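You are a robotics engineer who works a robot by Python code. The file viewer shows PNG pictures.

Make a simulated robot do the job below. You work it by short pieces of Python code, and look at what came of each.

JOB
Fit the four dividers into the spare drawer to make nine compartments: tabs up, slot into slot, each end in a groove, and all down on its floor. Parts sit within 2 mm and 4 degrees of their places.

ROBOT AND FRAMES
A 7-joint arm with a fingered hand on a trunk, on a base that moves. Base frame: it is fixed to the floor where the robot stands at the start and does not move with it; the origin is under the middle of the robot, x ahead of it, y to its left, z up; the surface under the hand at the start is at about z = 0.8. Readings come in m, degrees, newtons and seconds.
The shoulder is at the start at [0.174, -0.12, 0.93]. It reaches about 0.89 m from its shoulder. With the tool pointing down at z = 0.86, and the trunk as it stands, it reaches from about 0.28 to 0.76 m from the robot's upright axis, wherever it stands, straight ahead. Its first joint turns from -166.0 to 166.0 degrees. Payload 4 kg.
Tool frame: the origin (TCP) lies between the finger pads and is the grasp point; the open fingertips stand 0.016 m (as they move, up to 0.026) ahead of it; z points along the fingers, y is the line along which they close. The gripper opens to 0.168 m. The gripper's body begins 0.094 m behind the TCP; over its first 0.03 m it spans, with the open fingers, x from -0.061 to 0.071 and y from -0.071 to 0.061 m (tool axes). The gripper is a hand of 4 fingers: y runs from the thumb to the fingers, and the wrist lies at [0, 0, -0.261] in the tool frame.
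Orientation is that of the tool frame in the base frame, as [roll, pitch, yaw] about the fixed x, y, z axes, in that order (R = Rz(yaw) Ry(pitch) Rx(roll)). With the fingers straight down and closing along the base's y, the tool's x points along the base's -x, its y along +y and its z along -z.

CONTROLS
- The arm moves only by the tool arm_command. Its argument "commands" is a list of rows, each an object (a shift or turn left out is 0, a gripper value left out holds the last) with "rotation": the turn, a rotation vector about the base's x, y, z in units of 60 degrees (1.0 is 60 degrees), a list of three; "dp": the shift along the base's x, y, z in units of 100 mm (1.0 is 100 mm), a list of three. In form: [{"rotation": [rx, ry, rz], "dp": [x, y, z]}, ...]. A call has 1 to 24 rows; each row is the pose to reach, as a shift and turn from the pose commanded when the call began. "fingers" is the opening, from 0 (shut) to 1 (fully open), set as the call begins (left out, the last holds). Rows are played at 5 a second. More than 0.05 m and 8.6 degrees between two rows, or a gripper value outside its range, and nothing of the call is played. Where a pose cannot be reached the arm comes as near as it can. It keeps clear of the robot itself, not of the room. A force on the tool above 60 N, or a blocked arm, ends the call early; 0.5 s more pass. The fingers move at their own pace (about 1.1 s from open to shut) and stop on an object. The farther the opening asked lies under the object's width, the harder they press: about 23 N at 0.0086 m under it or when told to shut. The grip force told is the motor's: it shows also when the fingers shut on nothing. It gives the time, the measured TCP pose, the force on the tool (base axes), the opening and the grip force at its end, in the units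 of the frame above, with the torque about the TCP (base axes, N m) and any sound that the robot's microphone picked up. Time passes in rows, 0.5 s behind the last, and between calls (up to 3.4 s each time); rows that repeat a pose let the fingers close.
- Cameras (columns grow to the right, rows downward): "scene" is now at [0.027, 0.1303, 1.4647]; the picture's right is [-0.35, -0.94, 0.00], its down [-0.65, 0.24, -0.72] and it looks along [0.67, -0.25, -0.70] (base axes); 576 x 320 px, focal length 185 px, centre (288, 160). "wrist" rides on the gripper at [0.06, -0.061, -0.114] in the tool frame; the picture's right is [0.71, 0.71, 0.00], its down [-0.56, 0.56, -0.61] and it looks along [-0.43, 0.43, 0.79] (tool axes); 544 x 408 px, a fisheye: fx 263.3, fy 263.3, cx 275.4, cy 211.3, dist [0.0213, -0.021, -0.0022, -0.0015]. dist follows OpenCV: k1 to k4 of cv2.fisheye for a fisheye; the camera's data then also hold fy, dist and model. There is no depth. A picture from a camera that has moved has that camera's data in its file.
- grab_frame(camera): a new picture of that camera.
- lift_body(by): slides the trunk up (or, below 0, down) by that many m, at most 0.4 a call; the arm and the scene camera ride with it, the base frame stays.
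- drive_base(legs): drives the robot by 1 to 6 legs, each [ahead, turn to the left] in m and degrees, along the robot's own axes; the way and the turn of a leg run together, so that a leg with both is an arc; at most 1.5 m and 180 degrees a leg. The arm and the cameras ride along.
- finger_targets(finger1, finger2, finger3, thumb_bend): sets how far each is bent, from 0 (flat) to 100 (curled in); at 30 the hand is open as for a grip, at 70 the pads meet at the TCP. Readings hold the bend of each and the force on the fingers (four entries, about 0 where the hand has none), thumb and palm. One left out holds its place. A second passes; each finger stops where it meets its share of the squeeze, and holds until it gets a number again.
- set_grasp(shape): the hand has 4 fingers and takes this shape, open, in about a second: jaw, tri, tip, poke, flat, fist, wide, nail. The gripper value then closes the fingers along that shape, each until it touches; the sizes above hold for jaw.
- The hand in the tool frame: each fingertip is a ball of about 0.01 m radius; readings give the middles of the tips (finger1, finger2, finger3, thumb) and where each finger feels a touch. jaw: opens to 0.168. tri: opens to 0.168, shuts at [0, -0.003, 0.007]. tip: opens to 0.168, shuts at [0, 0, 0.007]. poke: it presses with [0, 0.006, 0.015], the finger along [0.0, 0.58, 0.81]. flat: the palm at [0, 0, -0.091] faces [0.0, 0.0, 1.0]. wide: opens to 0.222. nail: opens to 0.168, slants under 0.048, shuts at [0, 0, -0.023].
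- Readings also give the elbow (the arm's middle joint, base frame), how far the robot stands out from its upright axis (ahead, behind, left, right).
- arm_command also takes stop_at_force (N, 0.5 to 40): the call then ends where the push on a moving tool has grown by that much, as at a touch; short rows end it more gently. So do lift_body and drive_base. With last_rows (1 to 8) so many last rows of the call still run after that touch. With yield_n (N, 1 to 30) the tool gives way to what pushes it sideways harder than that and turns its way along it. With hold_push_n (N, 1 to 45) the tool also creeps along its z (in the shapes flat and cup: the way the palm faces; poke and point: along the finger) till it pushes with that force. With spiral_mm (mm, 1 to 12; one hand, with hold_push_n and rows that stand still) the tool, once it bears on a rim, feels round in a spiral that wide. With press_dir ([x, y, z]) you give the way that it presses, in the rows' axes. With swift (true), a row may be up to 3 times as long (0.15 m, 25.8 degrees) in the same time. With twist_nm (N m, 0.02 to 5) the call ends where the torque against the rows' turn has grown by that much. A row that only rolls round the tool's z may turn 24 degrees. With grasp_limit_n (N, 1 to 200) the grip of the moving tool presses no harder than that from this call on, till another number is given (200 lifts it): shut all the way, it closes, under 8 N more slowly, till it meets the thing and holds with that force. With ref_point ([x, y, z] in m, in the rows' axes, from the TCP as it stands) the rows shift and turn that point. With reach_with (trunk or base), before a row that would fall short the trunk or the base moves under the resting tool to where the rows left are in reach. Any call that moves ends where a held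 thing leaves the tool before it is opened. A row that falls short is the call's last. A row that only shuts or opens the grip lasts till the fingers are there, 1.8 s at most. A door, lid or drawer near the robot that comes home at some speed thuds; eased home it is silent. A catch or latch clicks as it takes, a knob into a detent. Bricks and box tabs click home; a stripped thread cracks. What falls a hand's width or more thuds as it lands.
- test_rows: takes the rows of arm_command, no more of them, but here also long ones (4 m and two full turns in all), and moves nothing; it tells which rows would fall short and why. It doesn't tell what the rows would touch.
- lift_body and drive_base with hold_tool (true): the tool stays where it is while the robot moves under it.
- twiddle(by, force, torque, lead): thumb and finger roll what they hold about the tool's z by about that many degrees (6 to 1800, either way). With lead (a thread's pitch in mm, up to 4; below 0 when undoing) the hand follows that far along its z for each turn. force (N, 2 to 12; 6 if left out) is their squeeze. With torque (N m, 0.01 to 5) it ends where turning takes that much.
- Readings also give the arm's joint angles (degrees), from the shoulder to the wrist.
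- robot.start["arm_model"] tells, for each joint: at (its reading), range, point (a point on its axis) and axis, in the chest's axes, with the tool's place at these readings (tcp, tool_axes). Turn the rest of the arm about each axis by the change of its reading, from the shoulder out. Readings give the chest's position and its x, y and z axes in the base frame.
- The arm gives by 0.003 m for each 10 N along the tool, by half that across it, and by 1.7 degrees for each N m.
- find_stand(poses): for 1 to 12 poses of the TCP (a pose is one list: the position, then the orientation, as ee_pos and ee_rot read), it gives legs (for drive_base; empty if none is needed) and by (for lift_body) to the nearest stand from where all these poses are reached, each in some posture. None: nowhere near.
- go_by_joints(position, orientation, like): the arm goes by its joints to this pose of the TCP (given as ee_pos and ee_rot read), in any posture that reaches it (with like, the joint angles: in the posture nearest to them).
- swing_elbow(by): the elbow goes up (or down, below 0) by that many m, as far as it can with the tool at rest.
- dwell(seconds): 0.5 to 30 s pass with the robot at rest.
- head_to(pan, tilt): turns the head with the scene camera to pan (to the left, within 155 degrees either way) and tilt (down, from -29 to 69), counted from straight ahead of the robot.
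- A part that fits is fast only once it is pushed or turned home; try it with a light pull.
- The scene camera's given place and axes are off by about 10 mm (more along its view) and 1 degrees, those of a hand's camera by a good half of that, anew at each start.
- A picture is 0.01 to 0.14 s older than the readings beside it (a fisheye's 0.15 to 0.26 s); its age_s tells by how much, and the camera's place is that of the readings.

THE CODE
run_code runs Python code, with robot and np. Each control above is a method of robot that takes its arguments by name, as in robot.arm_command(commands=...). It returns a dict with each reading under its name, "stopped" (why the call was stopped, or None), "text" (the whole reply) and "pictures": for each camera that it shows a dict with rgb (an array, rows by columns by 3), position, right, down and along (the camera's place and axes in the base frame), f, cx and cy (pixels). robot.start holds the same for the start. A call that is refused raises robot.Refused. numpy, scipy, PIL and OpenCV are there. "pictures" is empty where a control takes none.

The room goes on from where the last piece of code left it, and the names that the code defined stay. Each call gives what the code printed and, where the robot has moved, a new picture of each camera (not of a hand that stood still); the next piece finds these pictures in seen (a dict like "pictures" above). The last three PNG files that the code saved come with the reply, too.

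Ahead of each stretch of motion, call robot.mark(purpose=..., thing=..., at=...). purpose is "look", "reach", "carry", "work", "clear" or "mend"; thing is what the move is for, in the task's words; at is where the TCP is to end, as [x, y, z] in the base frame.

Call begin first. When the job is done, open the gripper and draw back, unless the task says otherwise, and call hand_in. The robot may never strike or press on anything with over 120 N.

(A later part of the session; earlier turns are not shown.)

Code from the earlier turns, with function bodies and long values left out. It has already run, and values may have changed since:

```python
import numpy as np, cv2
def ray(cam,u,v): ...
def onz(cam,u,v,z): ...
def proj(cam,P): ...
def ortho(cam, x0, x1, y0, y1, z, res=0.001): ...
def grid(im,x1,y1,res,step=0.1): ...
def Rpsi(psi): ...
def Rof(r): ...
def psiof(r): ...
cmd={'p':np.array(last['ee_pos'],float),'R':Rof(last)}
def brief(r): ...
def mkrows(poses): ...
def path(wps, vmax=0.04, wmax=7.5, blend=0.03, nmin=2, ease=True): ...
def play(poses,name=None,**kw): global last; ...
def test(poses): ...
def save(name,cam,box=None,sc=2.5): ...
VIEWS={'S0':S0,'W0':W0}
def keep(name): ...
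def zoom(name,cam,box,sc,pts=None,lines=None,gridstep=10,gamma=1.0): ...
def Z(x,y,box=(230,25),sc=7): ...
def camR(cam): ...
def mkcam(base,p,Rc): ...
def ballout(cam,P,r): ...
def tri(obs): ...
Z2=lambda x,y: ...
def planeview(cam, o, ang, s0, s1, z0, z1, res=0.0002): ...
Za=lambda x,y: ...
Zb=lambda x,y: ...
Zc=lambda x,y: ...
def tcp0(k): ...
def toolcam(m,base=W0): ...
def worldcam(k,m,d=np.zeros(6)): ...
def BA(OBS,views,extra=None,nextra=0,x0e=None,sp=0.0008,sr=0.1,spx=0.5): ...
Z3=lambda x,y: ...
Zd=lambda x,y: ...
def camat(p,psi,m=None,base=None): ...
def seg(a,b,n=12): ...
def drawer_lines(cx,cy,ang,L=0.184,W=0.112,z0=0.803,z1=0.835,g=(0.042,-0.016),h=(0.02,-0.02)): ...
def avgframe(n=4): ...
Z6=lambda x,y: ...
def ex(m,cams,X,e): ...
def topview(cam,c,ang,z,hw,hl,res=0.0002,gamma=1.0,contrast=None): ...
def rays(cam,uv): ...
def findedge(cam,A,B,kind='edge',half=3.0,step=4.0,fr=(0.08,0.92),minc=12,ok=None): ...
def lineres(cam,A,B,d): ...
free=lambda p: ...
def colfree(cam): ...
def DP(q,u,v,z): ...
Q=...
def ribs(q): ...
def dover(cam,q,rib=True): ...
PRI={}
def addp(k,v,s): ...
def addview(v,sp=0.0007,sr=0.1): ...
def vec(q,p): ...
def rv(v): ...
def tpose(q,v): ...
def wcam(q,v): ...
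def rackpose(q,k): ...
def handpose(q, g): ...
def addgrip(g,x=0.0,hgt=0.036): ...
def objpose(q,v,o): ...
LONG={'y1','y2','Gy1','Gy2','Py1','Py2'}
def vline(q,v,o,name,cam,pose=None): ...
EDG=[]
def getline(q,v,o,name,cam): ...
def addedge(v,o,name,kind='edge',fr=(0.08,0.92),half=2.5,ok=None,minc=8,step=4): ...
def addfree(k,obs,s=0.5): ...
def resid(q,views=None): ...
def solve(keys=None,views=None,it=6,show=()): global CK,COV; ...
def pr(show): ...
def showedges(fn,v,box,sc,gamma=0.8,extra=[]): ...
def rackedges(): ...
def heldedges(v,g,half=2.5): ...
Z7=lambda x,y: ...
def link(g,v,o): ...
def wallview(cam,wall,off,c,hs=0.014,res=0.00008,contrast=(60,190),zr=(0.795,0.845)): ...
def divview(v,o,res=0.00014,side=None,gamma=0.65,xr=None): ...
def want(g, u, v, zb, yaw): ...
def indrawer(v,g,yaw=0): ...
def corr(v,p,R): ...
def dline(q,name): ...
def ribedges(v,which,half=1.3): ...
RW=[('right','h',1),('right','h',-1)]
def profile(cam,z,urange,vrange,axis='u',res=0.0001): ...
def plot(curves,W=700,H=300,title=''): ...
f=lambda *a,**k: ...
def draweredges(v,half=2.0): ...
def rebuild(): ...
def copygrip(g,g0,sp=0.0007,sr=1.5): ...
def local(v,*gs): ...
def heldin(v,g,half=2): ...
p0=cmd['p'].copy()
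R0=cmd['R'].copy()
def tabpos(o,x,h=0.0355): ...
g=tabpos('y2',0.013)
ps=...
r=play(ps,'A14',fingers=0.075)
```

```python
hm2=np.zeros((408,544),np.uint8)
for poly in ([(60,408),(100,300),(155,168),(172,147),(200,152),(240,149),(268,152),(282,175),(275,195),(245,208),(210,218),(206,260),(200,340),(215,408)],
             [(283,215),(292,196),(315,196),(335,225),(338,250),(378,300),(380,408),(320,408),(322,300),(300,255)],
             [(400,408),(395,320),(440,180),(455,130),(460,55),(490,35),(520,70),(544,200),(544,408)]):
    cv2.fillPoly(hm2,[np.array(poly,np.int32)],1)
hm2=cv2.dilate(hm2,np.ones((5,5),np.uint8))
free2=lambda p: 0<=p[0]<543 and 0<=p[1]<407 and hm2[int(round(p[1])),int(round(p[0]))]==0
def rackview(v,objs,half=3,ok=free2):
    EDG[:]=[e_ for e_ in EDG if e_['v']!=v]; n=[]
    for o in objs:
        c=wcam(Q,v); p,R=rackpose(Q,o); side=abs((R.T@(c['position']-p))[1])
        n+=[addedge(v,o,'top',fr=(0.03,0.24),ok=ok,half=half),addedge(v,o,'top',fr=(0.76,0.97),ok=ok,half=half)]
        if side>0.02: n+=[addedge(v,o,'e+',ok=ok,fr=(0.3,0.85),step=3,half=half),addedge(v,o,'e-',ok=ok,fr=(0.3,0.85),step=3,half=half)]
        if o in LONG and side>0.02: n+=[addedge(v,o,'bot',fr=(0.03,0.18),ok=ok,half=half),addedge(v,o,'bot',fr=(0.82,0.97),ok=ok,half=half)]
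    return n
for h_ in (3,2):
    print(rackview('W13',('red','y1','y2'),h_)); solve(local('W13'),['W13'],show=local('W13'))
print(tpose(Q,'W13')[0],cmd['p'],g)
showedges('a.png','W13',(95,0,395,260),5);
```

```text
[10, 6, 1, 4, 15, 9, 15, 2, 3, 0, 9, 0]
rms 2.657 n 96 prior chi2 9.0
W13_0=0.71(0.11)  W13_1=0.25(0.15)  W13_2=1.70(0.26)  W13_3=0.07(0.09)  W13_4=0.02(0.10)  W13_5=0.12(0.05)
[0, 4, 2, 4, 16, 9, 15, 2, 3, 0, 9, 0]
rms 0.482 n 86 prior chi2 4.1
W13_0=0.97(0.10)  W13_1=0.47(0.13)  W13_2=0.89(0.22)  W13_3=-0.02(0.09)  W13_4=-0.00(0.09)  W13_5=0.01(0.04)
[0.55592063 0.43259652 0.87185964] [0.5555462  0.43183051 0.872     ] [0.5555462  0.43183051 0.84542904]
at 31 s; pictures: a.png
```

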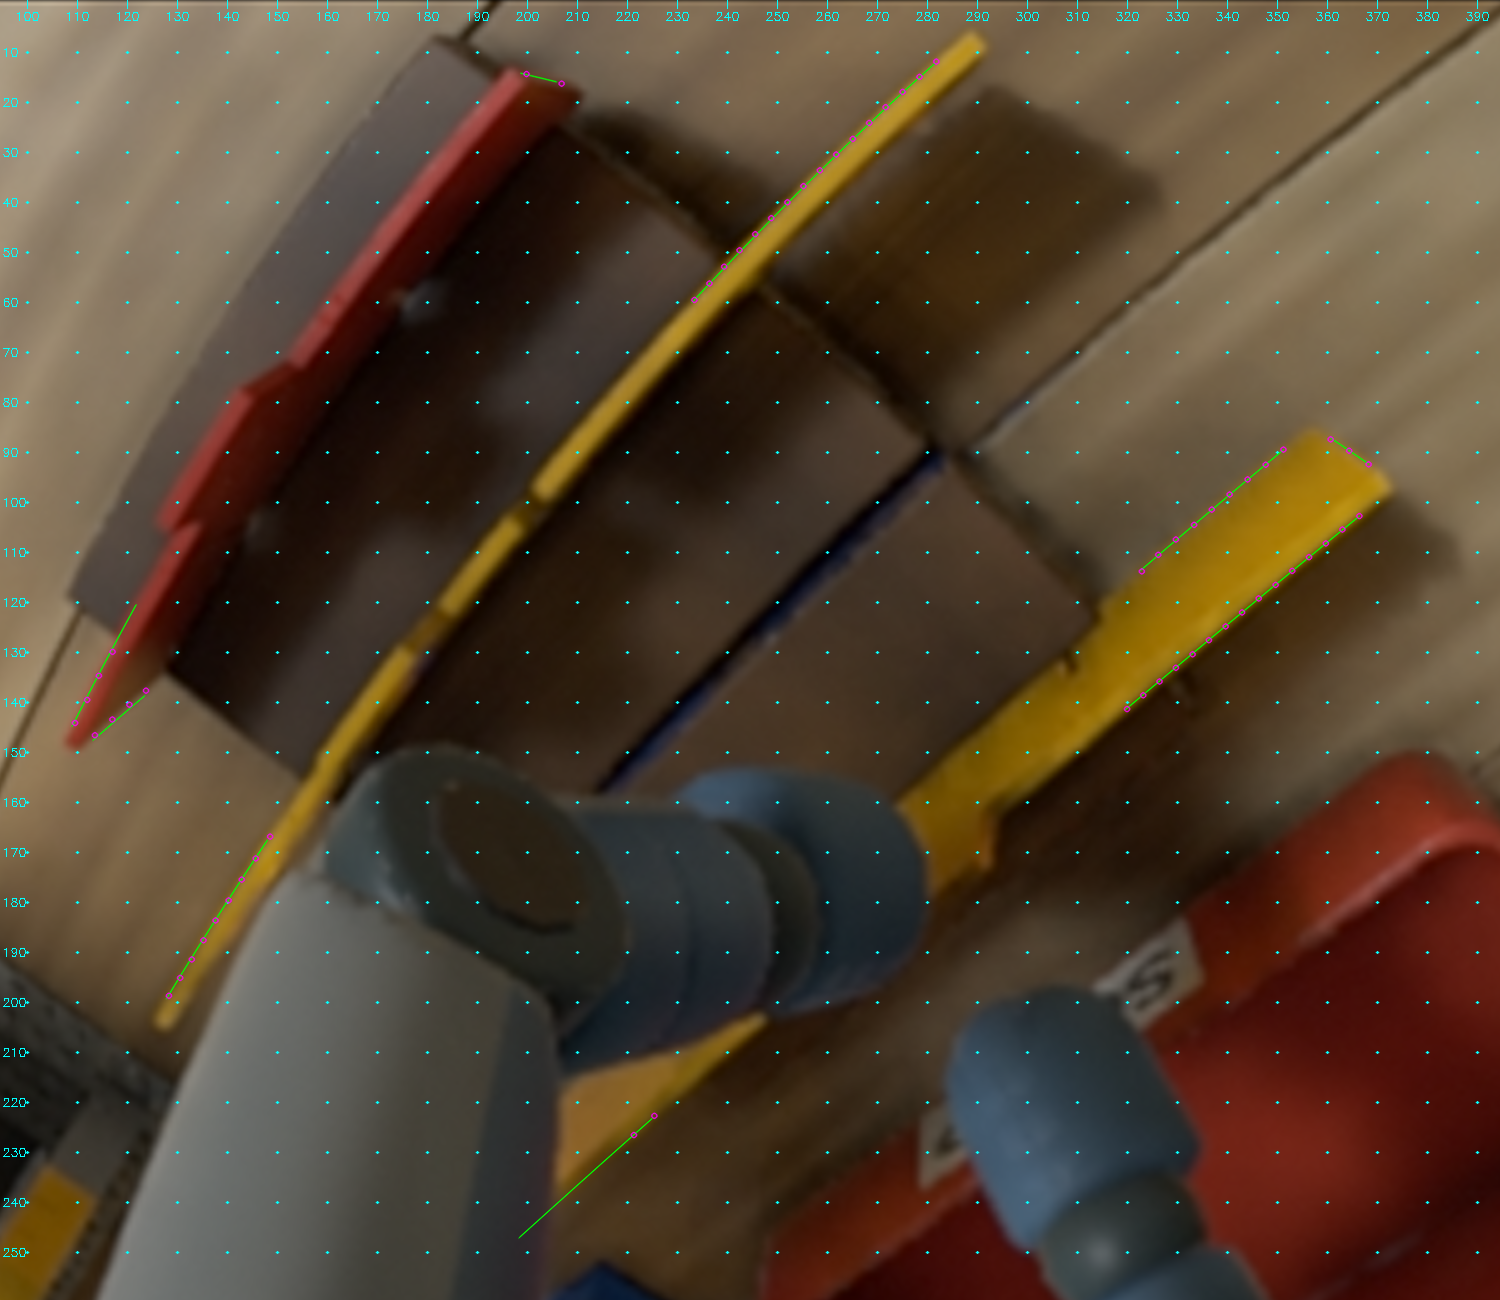

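```python
g=tabpos('y2',0.013,0.0365)
p,R=corr('W13',g,Rpsi(np.degrees(Q['y2a']))); print(p,cmd['p'])
r=play(path([(p,R)],vmax=0.009,nmin=4),'A15',stop_at_force=4)
print(r['fingertips'],r['finger forces'])
if not r['stopped']:
    r=robot.finger_targets(finger1=3,finger2=75,finger3=3,thumb_bend=75); last=r
    print(r['text'])
```

```text
[0.55516724 0.43106345 0.84656939] [0.5555462  0.43183051 0.872     ]
t 32.9 stop None pos [0.5549, 0.4317, 0.8455] psi 13.50 zax [ 0.0025 -0.003  -1.    ] F [-0.6, 0.4, -0.1] M [0.02, 0.03, 0.01] gap 0.0131 ff 0.0 q [-26.9, -19.2, 46.4, 62.3, 0.7, 71.3, 31.9]
[[0.1232, 0.0007, -0.0126], [-0.0005, 0.0162, 0.007], [-0.1244, 0.0002, -0.0125], [0.0001, -0.017, 0.0052]] [0.0, 0.0, 0.0, 0.1, 0.0, 0.1]
time_s: 34.1
ee_pos: [0.555, 0.4318, 0.8458]
ee_rot: [179.8, 0.2, 103.5]
contact_force: [-0.1, 0.0, 0.3]
mean force: [-0.22, -0.08, 0.06]
moment: [0.03, -0.01, 0.01]
finger_gap: 0.1119
finger_force: 13.4
shape: fingers
bend: [2.0, 68.0, 5.0, 74.0]
finger forces: [0.0, 12.9, 0.0, 0.0, 13.3, 0.0]
fingertips: [[0.1257, 0.0003, -0.0146], [-0.0002, 0.0136, 0.0065], [-0.1244, 0.0002, -0.0125], [-0.0004, -0.0016, 0.0025]]
touch: [-, [-0.0004, 0.0086, 0.0046], -, [0.0002, 0.0059, 0.0033]]
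joint angles: [-26.8, -19.2, 46.3, 62.3, 0.7, 71.3, 31.9]
elbow: [0.3587, 0.2277, 1.1662]
trunk travel left (down, up): [-0.494, 0.096]
robot x, y, heading: [0.0005, -0.0019, 0.0]
stands out: [0.621, 0.255, 0.57, 0.267]
chest position: [0.0015, 0.0008, 1.0089]
chest axes: [[1.0, 0.0, 0.0], [0.0, 1.0, -0.0002], [0.0, 0.0002, 1.0]]
head pan, tilt: [-20.6, 44.0]
at 34 s; pictures: scene, wrist
```

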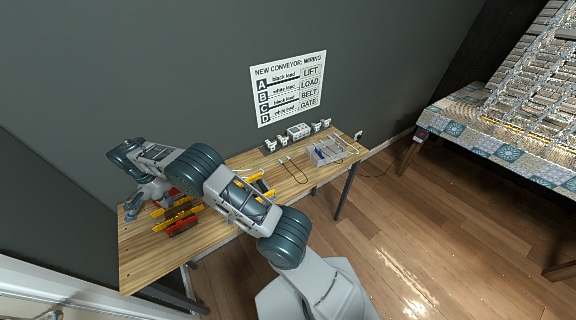

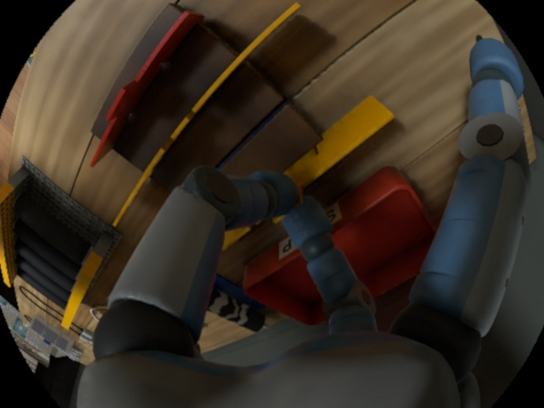

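```python
keep('14'); VIEWS['W14']=avgframe(4); addview('W14')
c=wcam(Q,'W14'); L=[]
for o in ('red','y1','y2'):
    for n in ('top','bot','e+','e-'): L.append(proj(c,seg(*vline(Q,'W14',o,n,c))))
zoom('a.png',c,(80,0,420,290),4.4,lines=L,gamma=0.7);
```

```text
at 34 s; pictures: a.png
```

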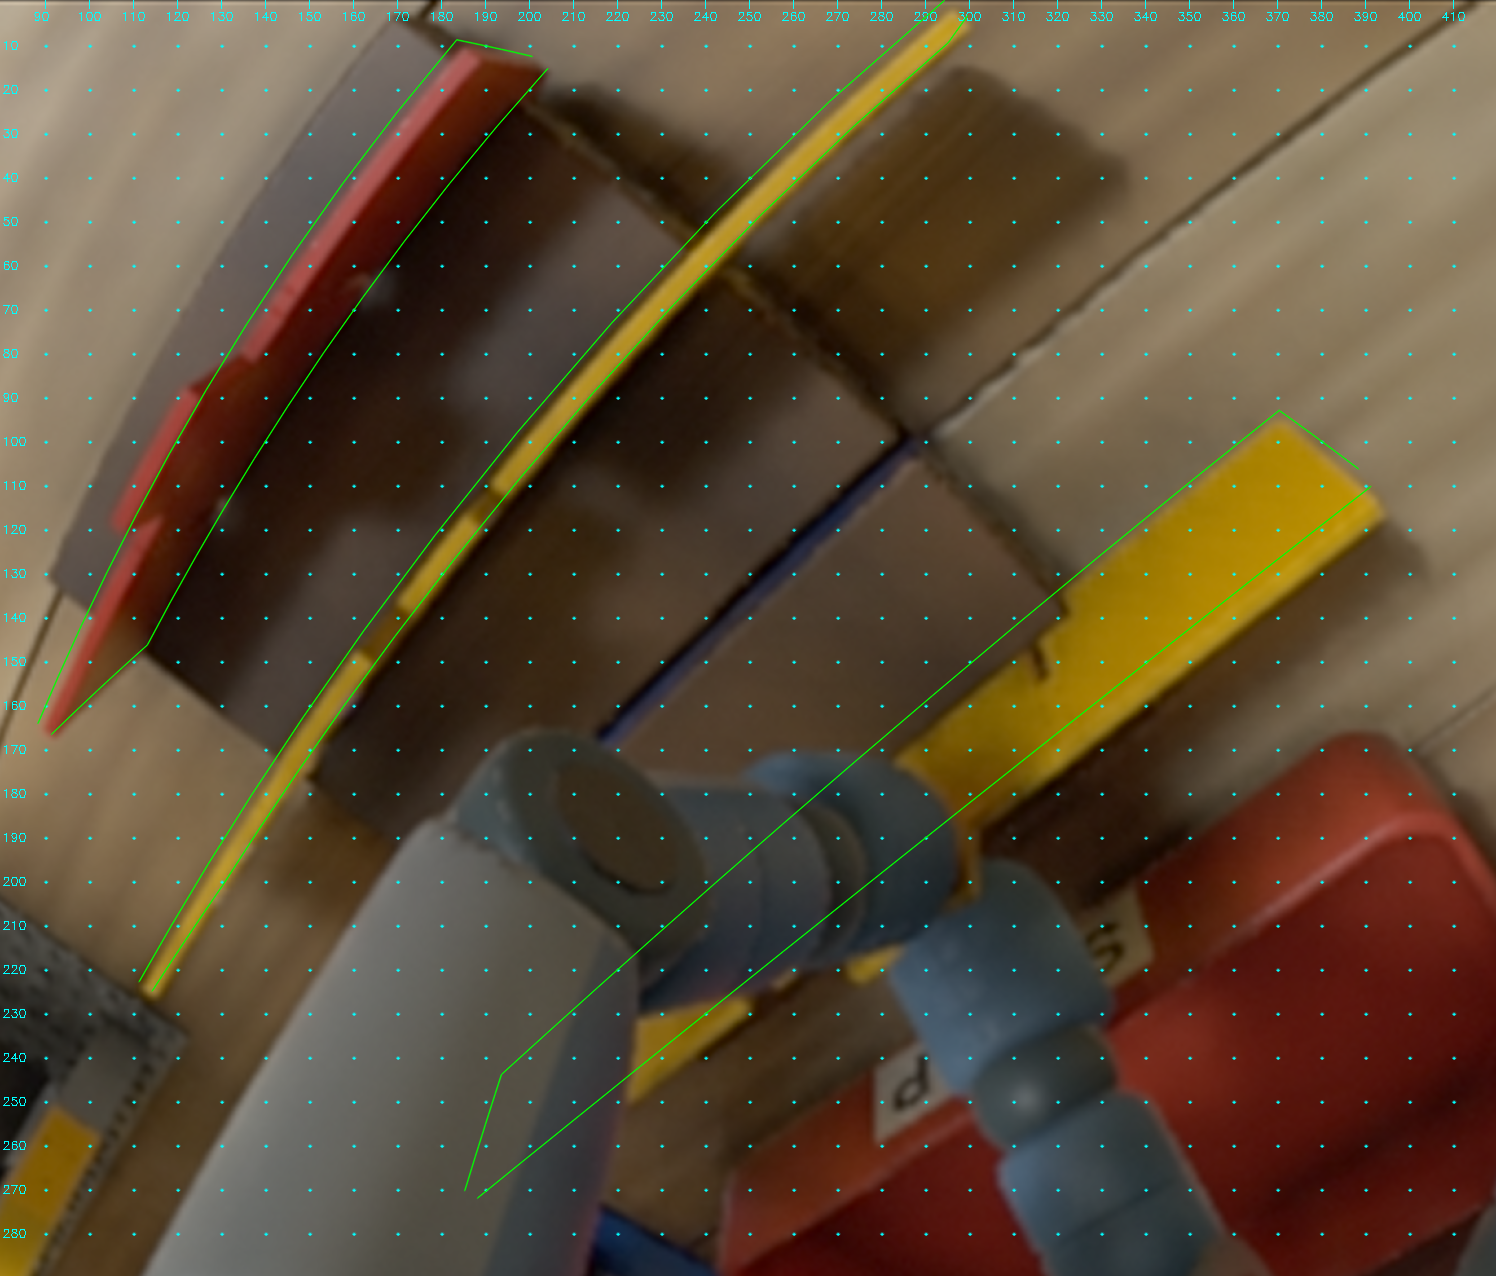

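```python
robot.mark(purpose='mend',thing='far long yellow divider',at=g.round(4).tolist())
r=robot.finger_targets(finger2=75,thumb_bend=72); last=r
print(r['text'])
```

```text
time_s: 35.4
ee_pos: [0.555, 0.432, 0.8453]
ee_rot: [179.9, 0.2, 103.5]
contact_force: [-1.3, -0.9, -0.7]
mean force: [-0.28, 0.08, 0.3]
moment: [0.01, 0.02, -0.02]
finger_gap: 0.1128
finger_force: 13.2
shape: fingers
bend: [1.0, 72.0, 5.0, 70.0]
finger forces: [0.0, 13.0, 0.0, 0.0, 13.6, 0.0]
fingertips: [[0.1257, 0.0003, -0.0146], [-0.0002, 0.0066, 0.002], [-0.1244, 0.0002, -0.0125], [0.0004, -0.0086, 0.0072]]
touch: [-, [-0.0003, 0.0007, 0.0027], -, [-0.0007, -0.0025, 0.0068]]
joint angles: [-26.9, -19.2, 46.4, 62.2, 0.7, 71.3, 31.9]
elbow: [0.3554, 0.2277, 1.1632]
trunk travel left (down, up): [-0.494, 0.096]
robot x, y, heading: [0.0005, -0.0019, 0.0]
stands out: [0.619, 0.255, 0.57, 0.267]
chest position: [0.0015, 0.0008, 1.0089]
chest axes: [[1.0, 0.0, 0.0], [0.0, 1.0, -0.0002], [0.0, 0.0002, 1.0]]
head pan, tilt: [-20.6, 44.0]
at 36 s; pictures: scene, wrist
```

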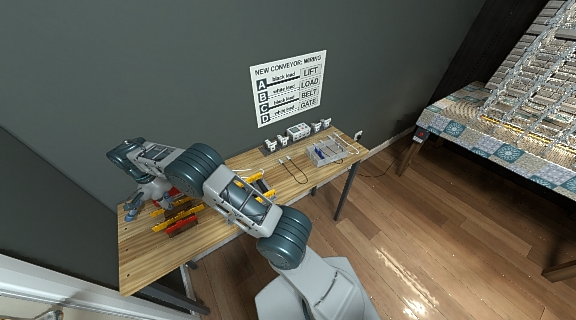

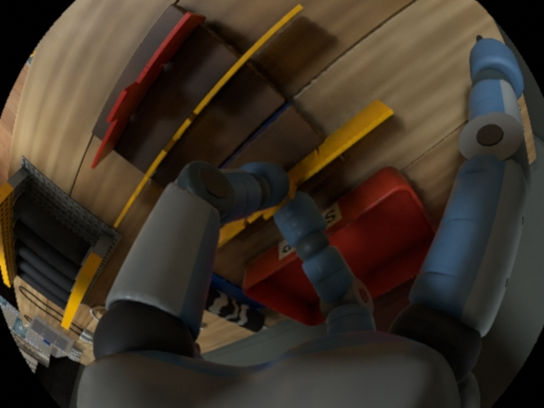

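```python
keep('15'); VIEWS['W15']=avgframe(4); addview('W15')
c=wcam(Q,'W15'); L=[]
for o in ('red','y1','y2'):
    for n in ('top','bot','e+','e-'): L.append(proj(c,seg(*vline(Q,'W15',o,n,c))))
zoom('a.png',c,(80,0,420,290),4.4,lines=L,gamma=0.7)
a=VIEWS['W14']['rgb']; b=VIEWS['W15']['rgb']
d=dict(c); d['rgb']=np.clip(128+3*(b-a),0,255); zoom('b.png',d,(80,0,420,290),3.5);
```

```text
at 36 s; pictures: a.png, b.png
```

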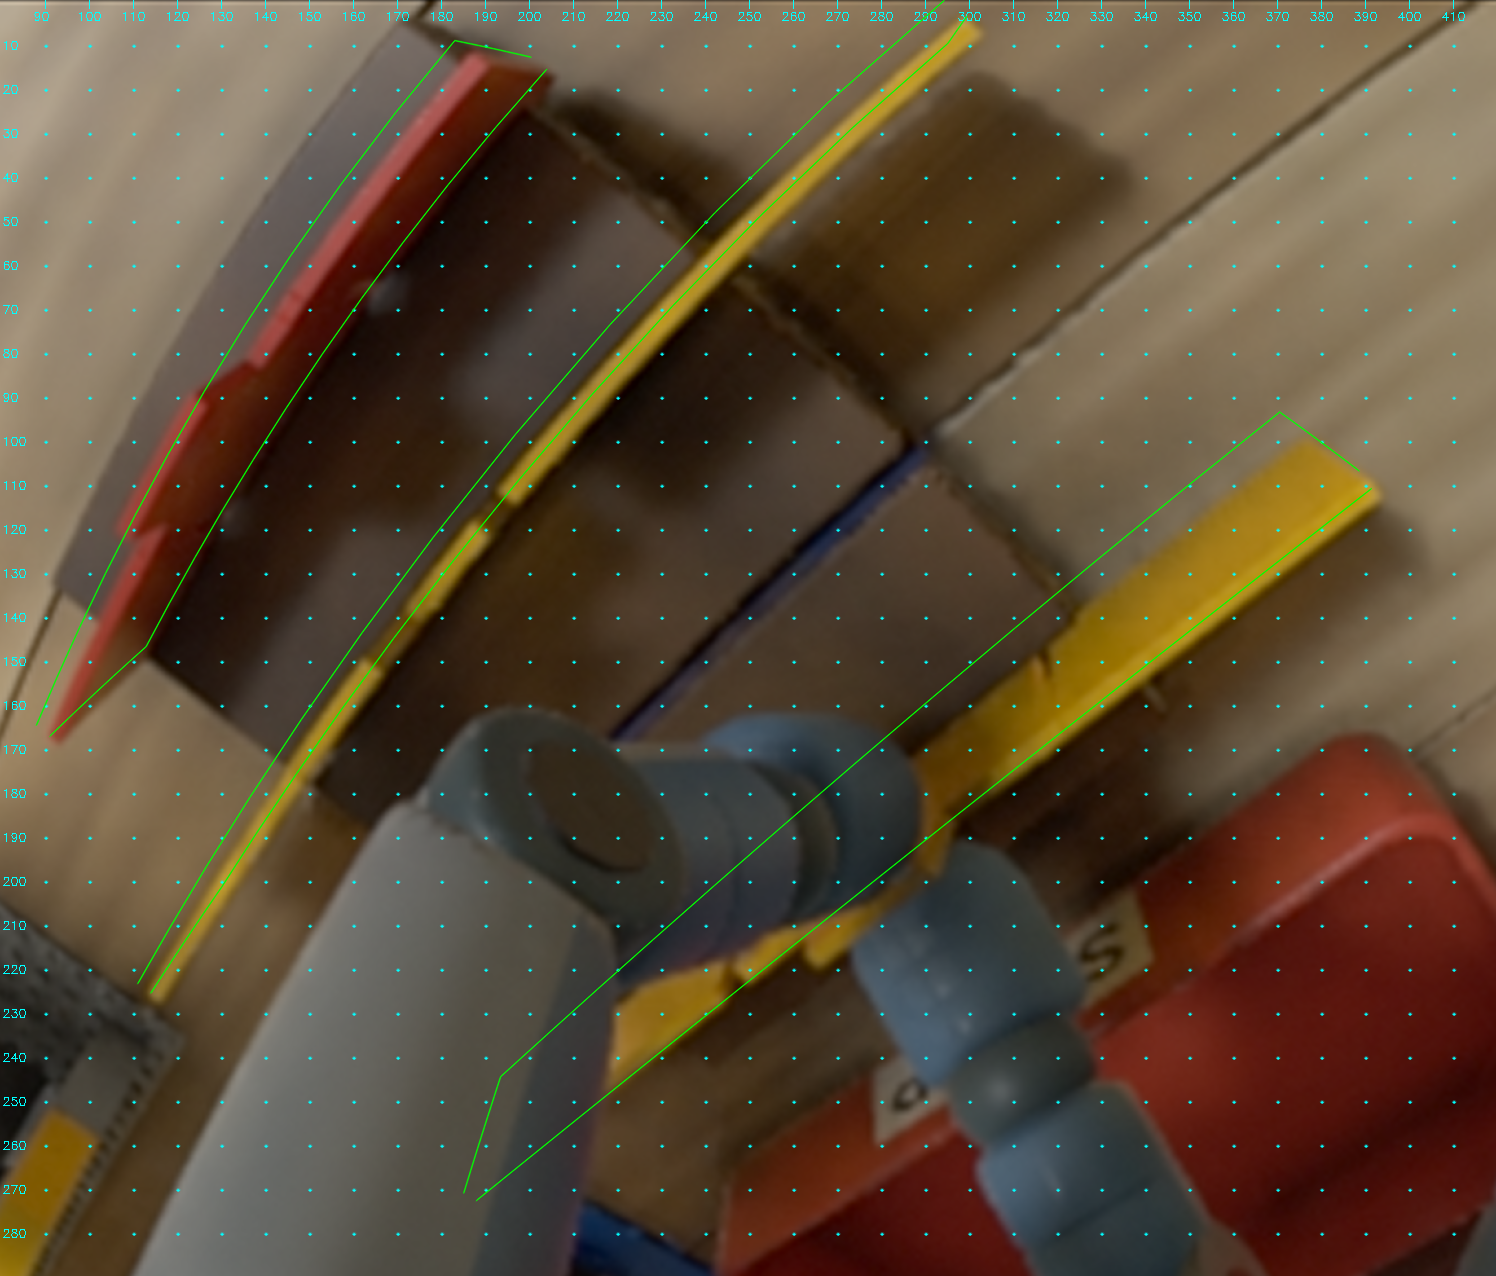

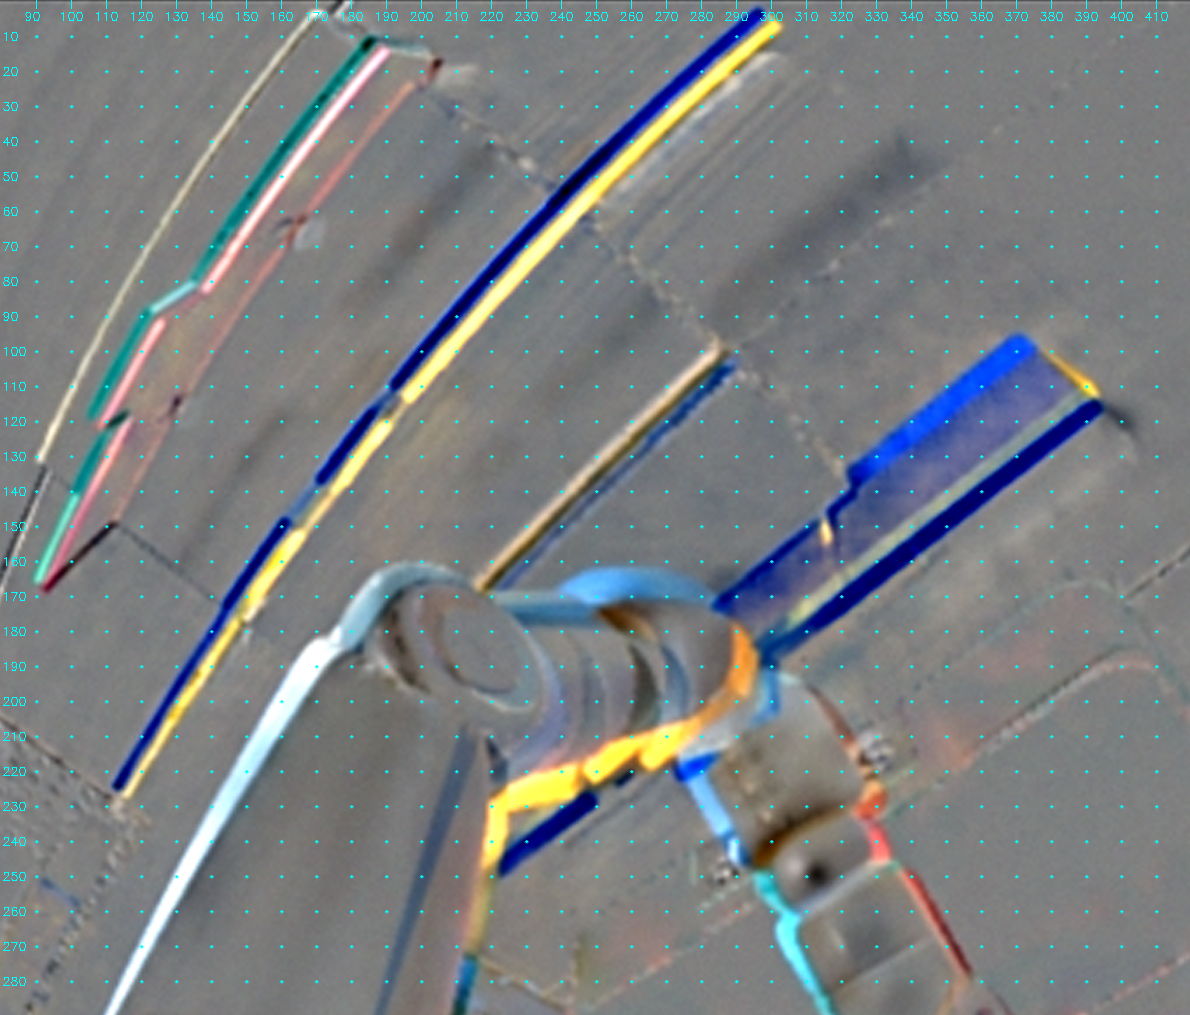

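```python
r=play([(cmd['p'],cmd['R'])],'A16',fingers=0.075)
print(r['shape'],r['fingertips'],r['bend'],r['finger forces'])
keep('16'); VIEWS['W16']=avgframe(4); addview('W16')
c=wcam(Q,'W16'); L=[]
for o in ('red','y1','y2'):
    for n in ('top','bot','e+','e-'): L.append(proj(c,seg(*vline(Q,'W16',o,n,c))))
zoom('a.png',c,(80,0,420,290),4.4,lines=L,gamma=0.7);
```

```text
t 36.3 stop None pos [0.5553, 0.4319, 0.8452] psi 13.50 zax [ 0.0042 -0.0026 -1.    ] F [0.8, 0.4, -0.4] M [-0.01, 0.0, -0.01] gap 0.0113 ff 0.2 q [-26.9, -19.2, 46.4, 62.2, 0.7, 71.3, 31.9]
tip [[0.1257, 0.0003, -0.0146], [0.0002, 0.0096, 0.0035], [-0.1244, 0.0002, -0.0125], [0.0001, -0.0107, 0.0065]] [1.0, 71.0, 5.0, 69.0] [0.1, 0.0, 0.0, 0.0, 0.0, 0.1]
at 36 s; pictures: scene, wrist, a.png
```

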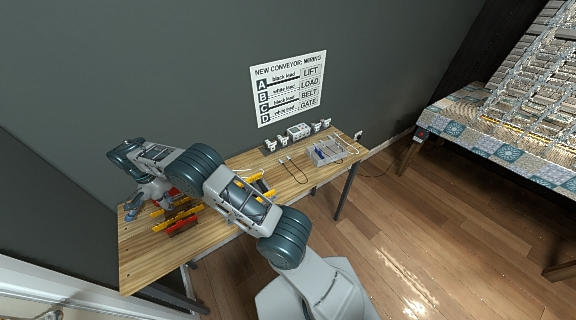

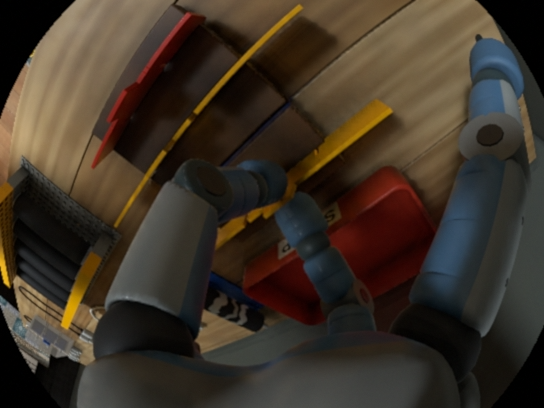

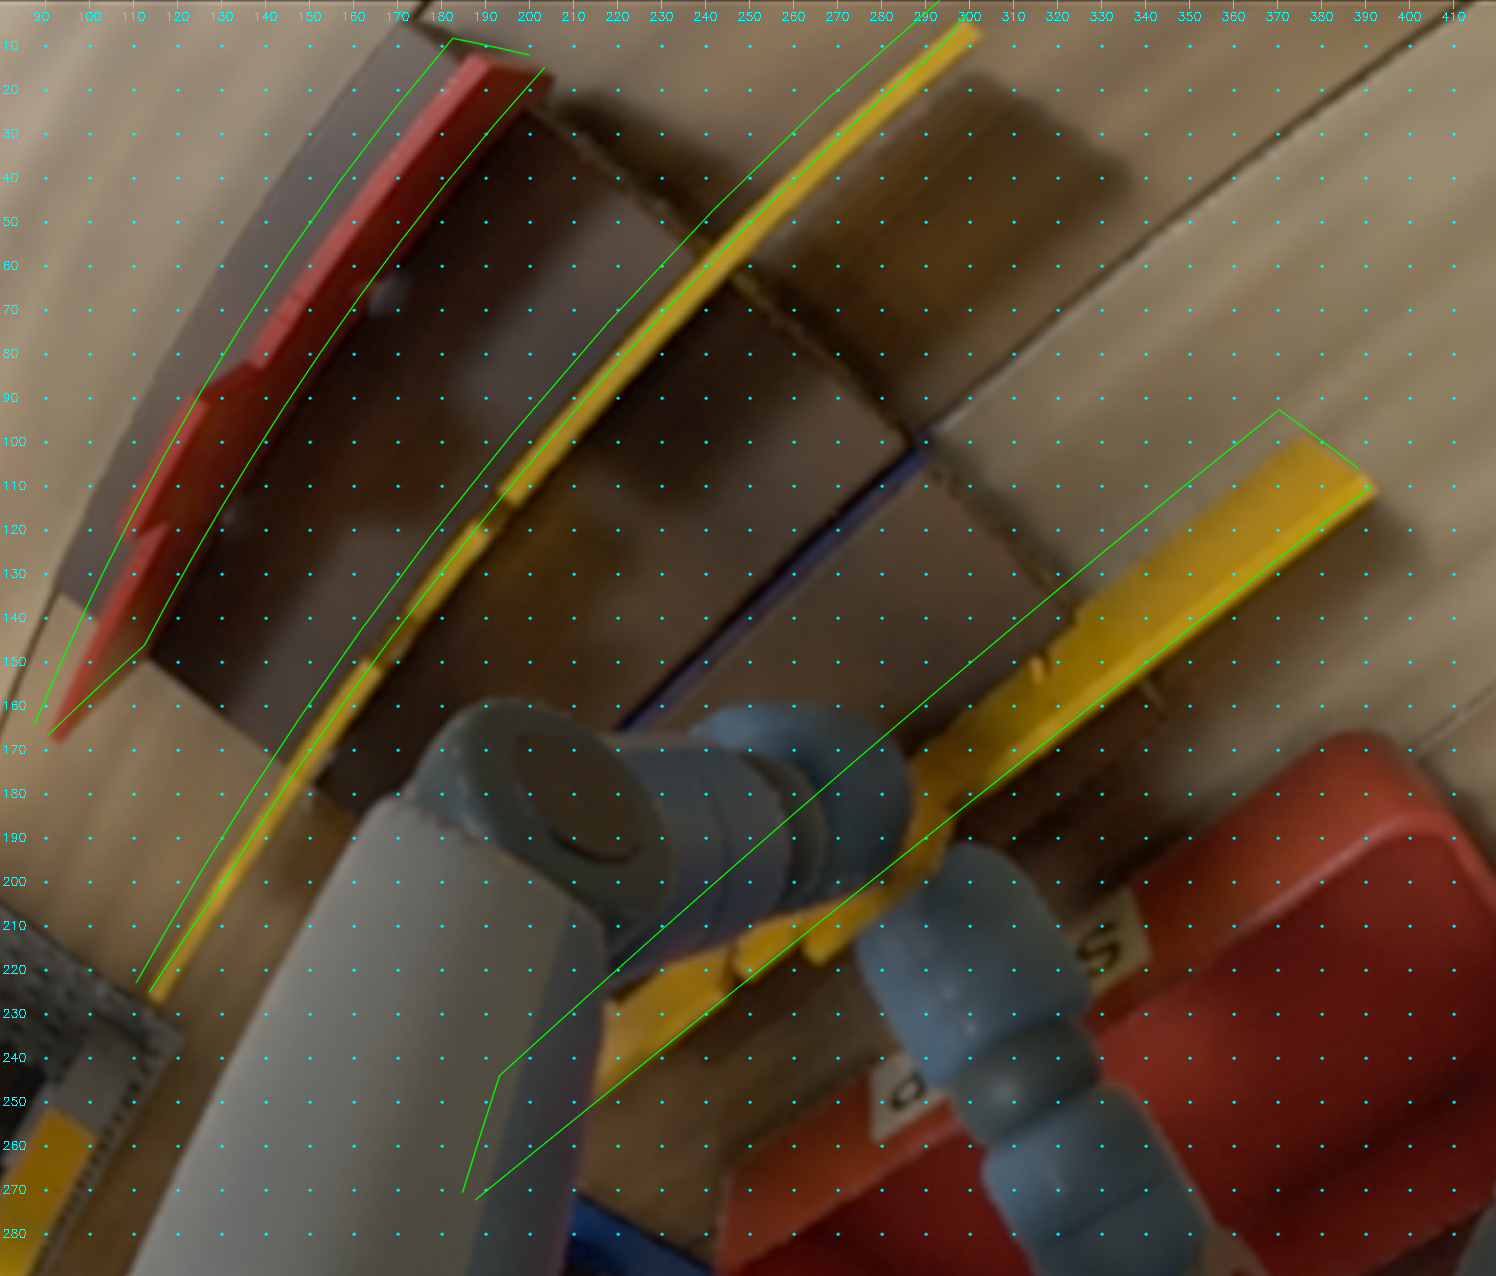

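```python
r=robot.dwell(seconds=0.8); last=r; brief(r); print(r['fingertips'],r['bend'],r['finger forces'])
keep('17'); VIEWS['W17']=avgframe(4); addview('W17')
c=wcam(Q,'W17'); L=[]
for o in ('red','y1','y2'):
    for n in ('top','bot','e+','e-'): L.append(proj(c,seg(*vline(Q,'W17',o,n,c))))
zoom('a.png',c,(80,0,420,290),4.4,lines=L,gamma=0.7);
```

```text
t 37.1 stop None pos [0.5553, 0.4319, 0.8453] psi 13.50 zax [ 0.0042 -0.0026 -1.    ] F [-0.7, -0.1, 0.8] M [-0.03, -0.01, 0.0] gap 0.0129 ff 0.2 q [-26.9, -19.2, 46.4, 62.2, 0.7, 71.3, 31.9]
[[0.125, -0.0007, -0.0129], [0.0002, 0.0148, 0.0062], [-0.1244, 0.0002, -0.0125], [-0.0004, -0.0149, 0.0057]] [4.0, 67.0, 4.0, 67.0] [0.1, 0.1, 0.0, 0.1, 0.1, 0.0]
at 37 s; pictures: scene, wrist, a.png
```

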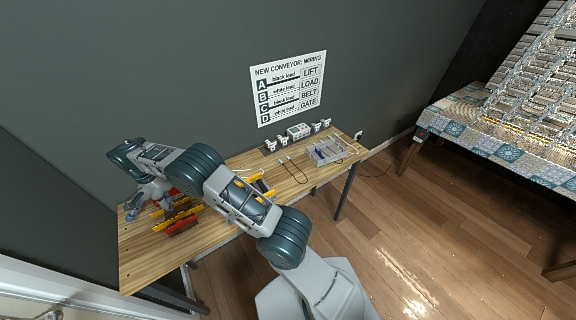

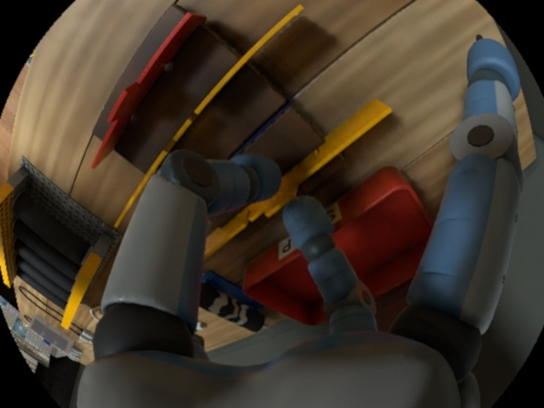

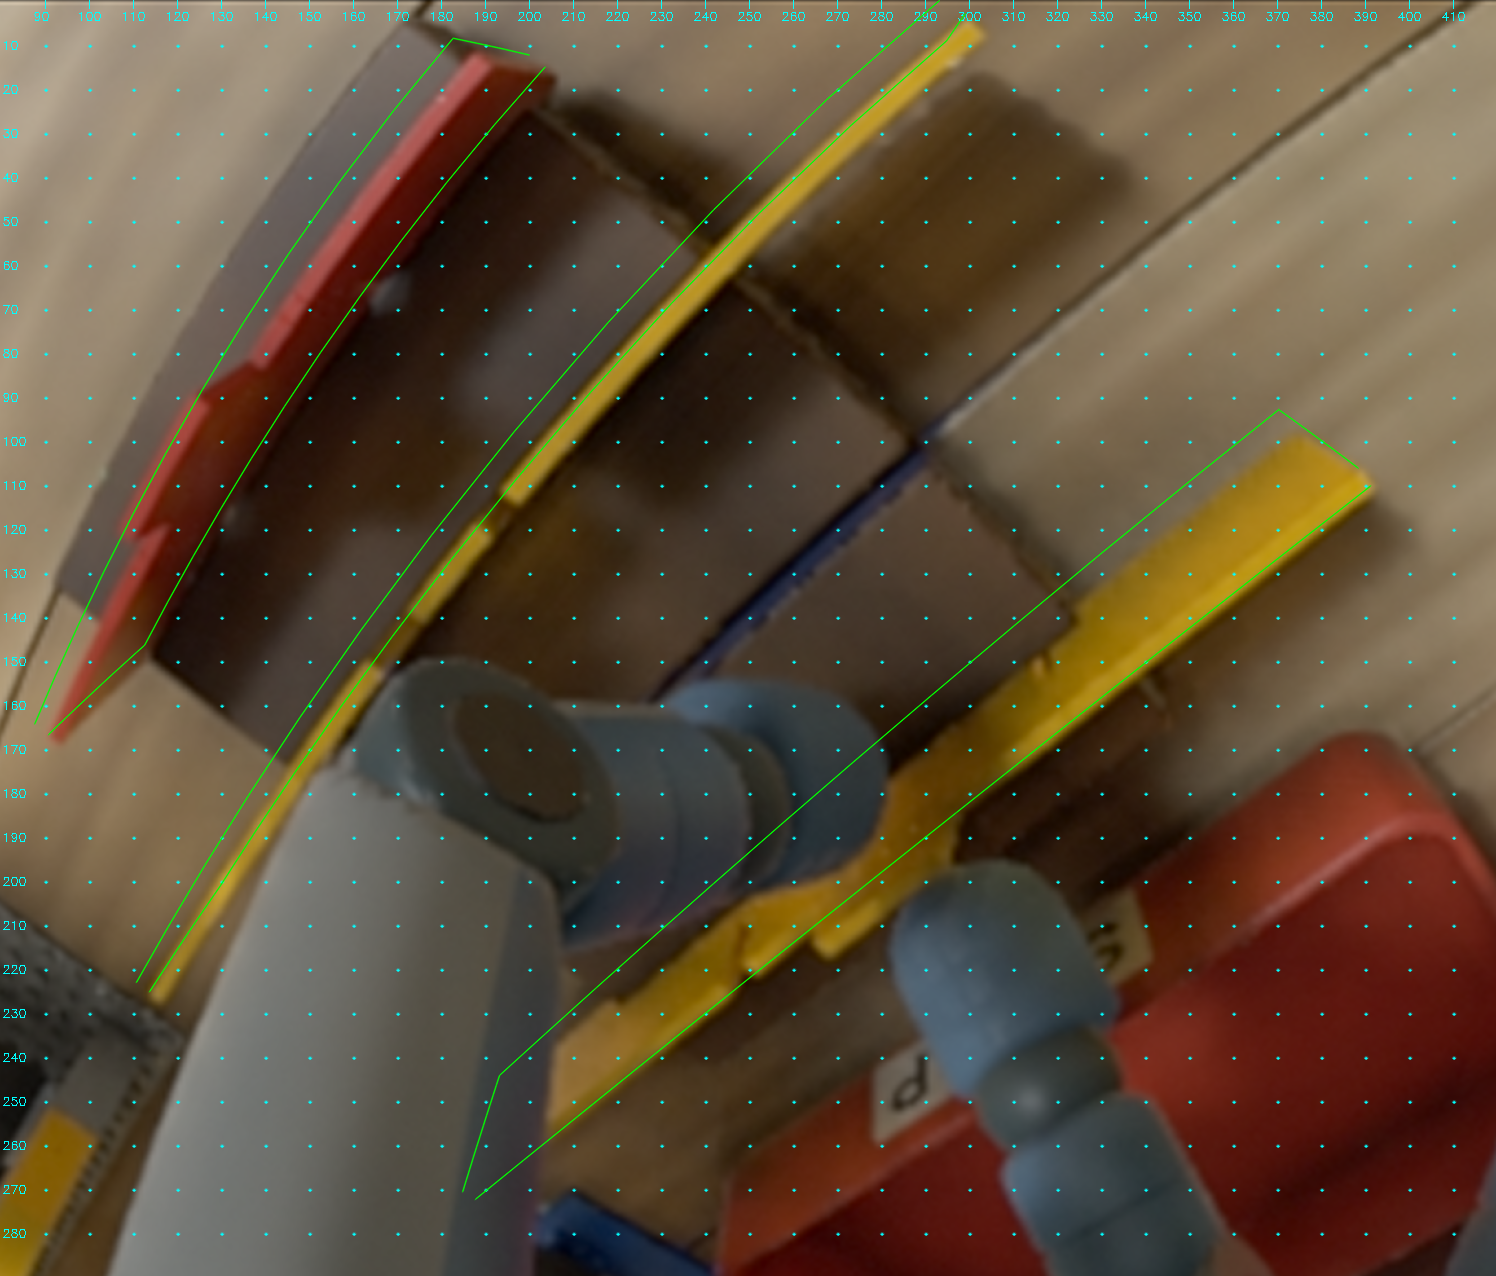

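```python
LONG|={'Gt'}
addgrip('Gt',-0.013,0.0355); PRI['Gt_1']=(0,0.004); PRI['Gt_2']=(0.0355,0.001); PRI['Gt_3']=(0,np.radians(8)); PRI['Gt_4']=(0,np.radians(0.4)); Q['Gt_3']=np.radians(-6); Q['Gt_1']=-0.001
for h_ in (4,2):
    EDG[:]=[e_ for e_ in EDG if e_['v']!='W17']
    print([addedge('W17','Gt','top',fr=(0.03,0.24),ok=free2,half=h_),addedge('W17','Gt','top',fr=(0.64,0.97),ok=free2,half=h_),addedge('W17','Gt','e+',fr=(0.15,0.85),step=3,half=h_),addedge('W17','Gt','bot',fr=(0.03,0.18),half=h_),addedge('W17','Gt','bot',fr=(0.79,0.97),ok=free2,half=h_)])
    solve(local('Gt'),['W17'],show=local('Gt'))
print(handpose(Q,'Gt')[0])
showedges('a.png','W17',(190,80,410,270),6,gamma=0.7);
```

```text
[17, 9, 4, 10, 3]
rms 1.189 n 65 prior chi2 1.2
Gt_0=-12.96(0.30)  Gt_1=-0.90(0.43)  Gt_2=35.52(0.99)  Gt_3=-6.61(0.33)  Gt_4=-0.06(0.36)  Gt_5=0.69(0.16)
[17, 8, 4, 10, 2]
rms 0.359 n 63 prior chi2 1.2
Gt_0=-12.97(0.28)  Gt_1=-0.88(0.43)  Gt_2=35.56(0.99)  Gt_3=-6.56(0.32)  Gt_4=0.00(0.35)  Gt_5=0.68(0.16)
[-0.01299718  0.00318079  0.04132523]
at 37 s; pictures: a.png
```

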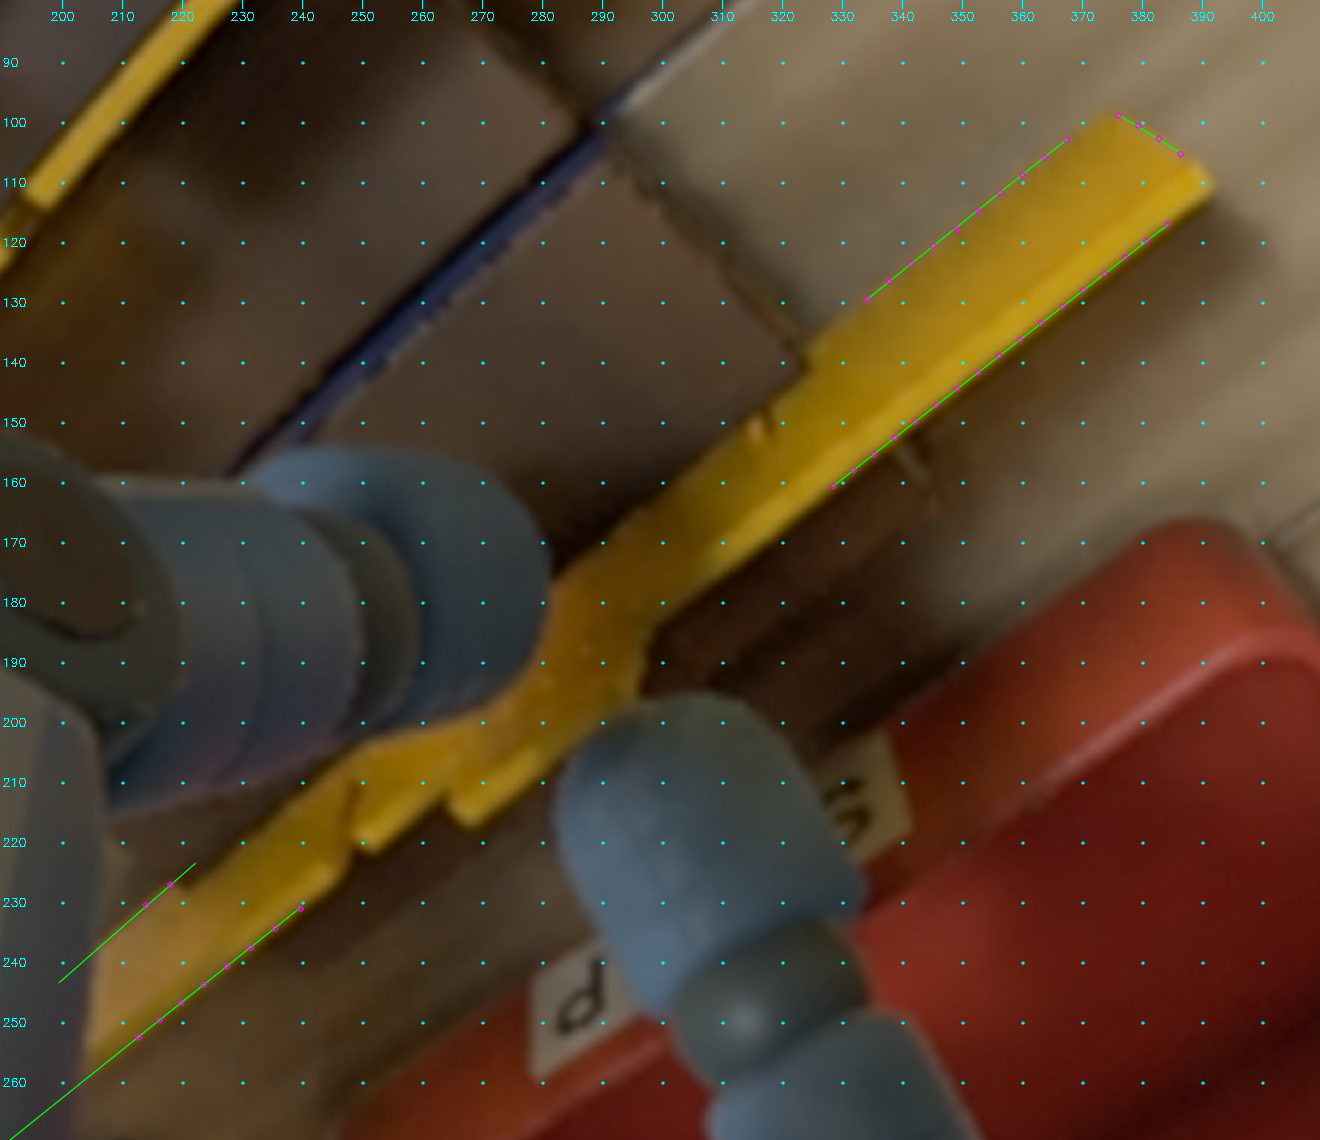

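```python
Rt=Rpsi(13.3)
p=cmd['p']+Rt@np.array([-0.002,0.0022,-0.0007])
r=play(path([(p,cmd['R'])],nmin=2),'A17')
r=play([(cmd['p'],cmd['R'])]*2,'A18',fingers=0.0,grasp_limit_n=12)
print(r['text'])
```

```text
t 38.1 stop None pos [0.5583, 0.4297, 0.846] psi 13.50 zax [ 0.0042 -0.0026 -1.    ] F [0.0, -0.6, -0.1] M [-0.02, 0.03, -0.02] gap 0.013 ff 0.1 q [-26.7, -18.9, 46.6, 61.8, 0.7, 71.5, 31.5]
t 39.5 stop None pos [0.5584, 0.4296, 0.8458] psi 13.50 zax [ 0.0042 -0.0026 -1.    ] F [0.5, 0.4, 0.6] M [-0.02, -0.02, 0.02] gap 0.0008 ff 12.2 q [-26.7, -18.9, 46.6, 61.8, 0.8, 71.5, 31.5]
time_s: 39.5
ee_pos: [0.5584, 0.4296, 0.8458]
ee_rot: [179.8, 0.2, 103.5]
contact_force: [0.5, 0.4, 0.6]
mean force: [0.16, 0.05, 0.34]
moment: [-0.02, -0.02, 0.02]
finger_gap: 0.0008
finger_force: 12.2
shape: tip
bend: [11.0, 71.0, 12.0, 69.0]
finger forces: [0.1, 10.9, 0.0, 0.0, 10.5, 0.0]
fingertips: [[0.1162, 0.0, -0.0056], [-0.0003, 0.0073, 0.0066], [-0.1156, -0.0003, -0.0066], [0.0, -0.0083, 0.0049]]
touch: [-, [-0.0002, 0.0002, 0.006], -, [-0.0006, -0.002, 0.0053]]
joint angles: [-26.7, -18.9, 46.6, 61.8, 0.8, 71.5, 31.5]
elbow: [0.3596, 0.2292, 1.1615]
joints allow a turn about the tool's z of: [150.0, -260.0]
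trunk travel left (down, up): [-0.494, 0.096]
robot x, y, heading: [0.0005, -0.0019, 0.0]
stands out: [0.618, 0.255, 0.559, 0.267]
chest position: [0.0016, 0.0008, 1.0089]
chest axes: [[1.0, 0.0, -0.0001], [0.0, 1.0, -0.0002], [0.0001, 0.0002, 1.0]]
head pan, tilt: [-20.6, 44.0]
at 39 s; pictures: scene, wrist
```

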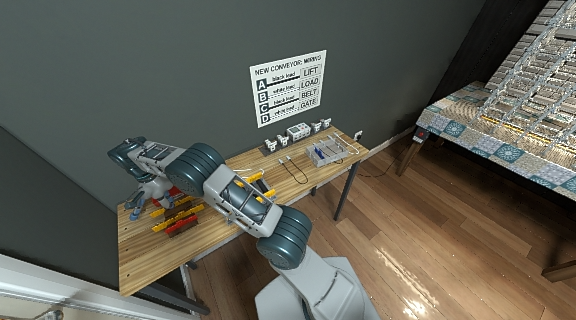

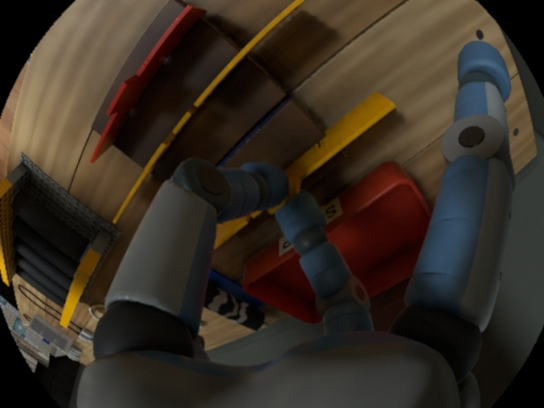

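```python
r=robot.dwell(seconds=0.8); last=r; brief(r); print(r['fingertips'],r['bend'],r['finger forces'],r.get('touch'))
```

```text
t 40.3 stop None pos [0.5584, 0.4297, 0.8459] psi 13.50 zax [ 0.0042 -0.0026 -1.    ] F [0.4, 0.2, -0.7] M [0.01, 0.01, 0.02] gap 0.0008 ff 11.7 q [-26.7, -18.9, 46.6, 61.8, 0.8, 71.5, 31.5]
[[0.1074, -0.0001, 0.0003], [-0.0003, 0.0073, 0.0066], [-0.1029, 0.0001, 0.0039], [0.0, -0.0083, 0.0049]] [19.0, 71.0, 23.0, 69.0] [0.0, 10.9, 0.0, 0.0, 10.6, 0.0] [None, [-0.0003, -0.0006, 0.0057], None, [0.001, -0.0028, 0.0049]]
at 40 s; pictures: scene, wrist
```

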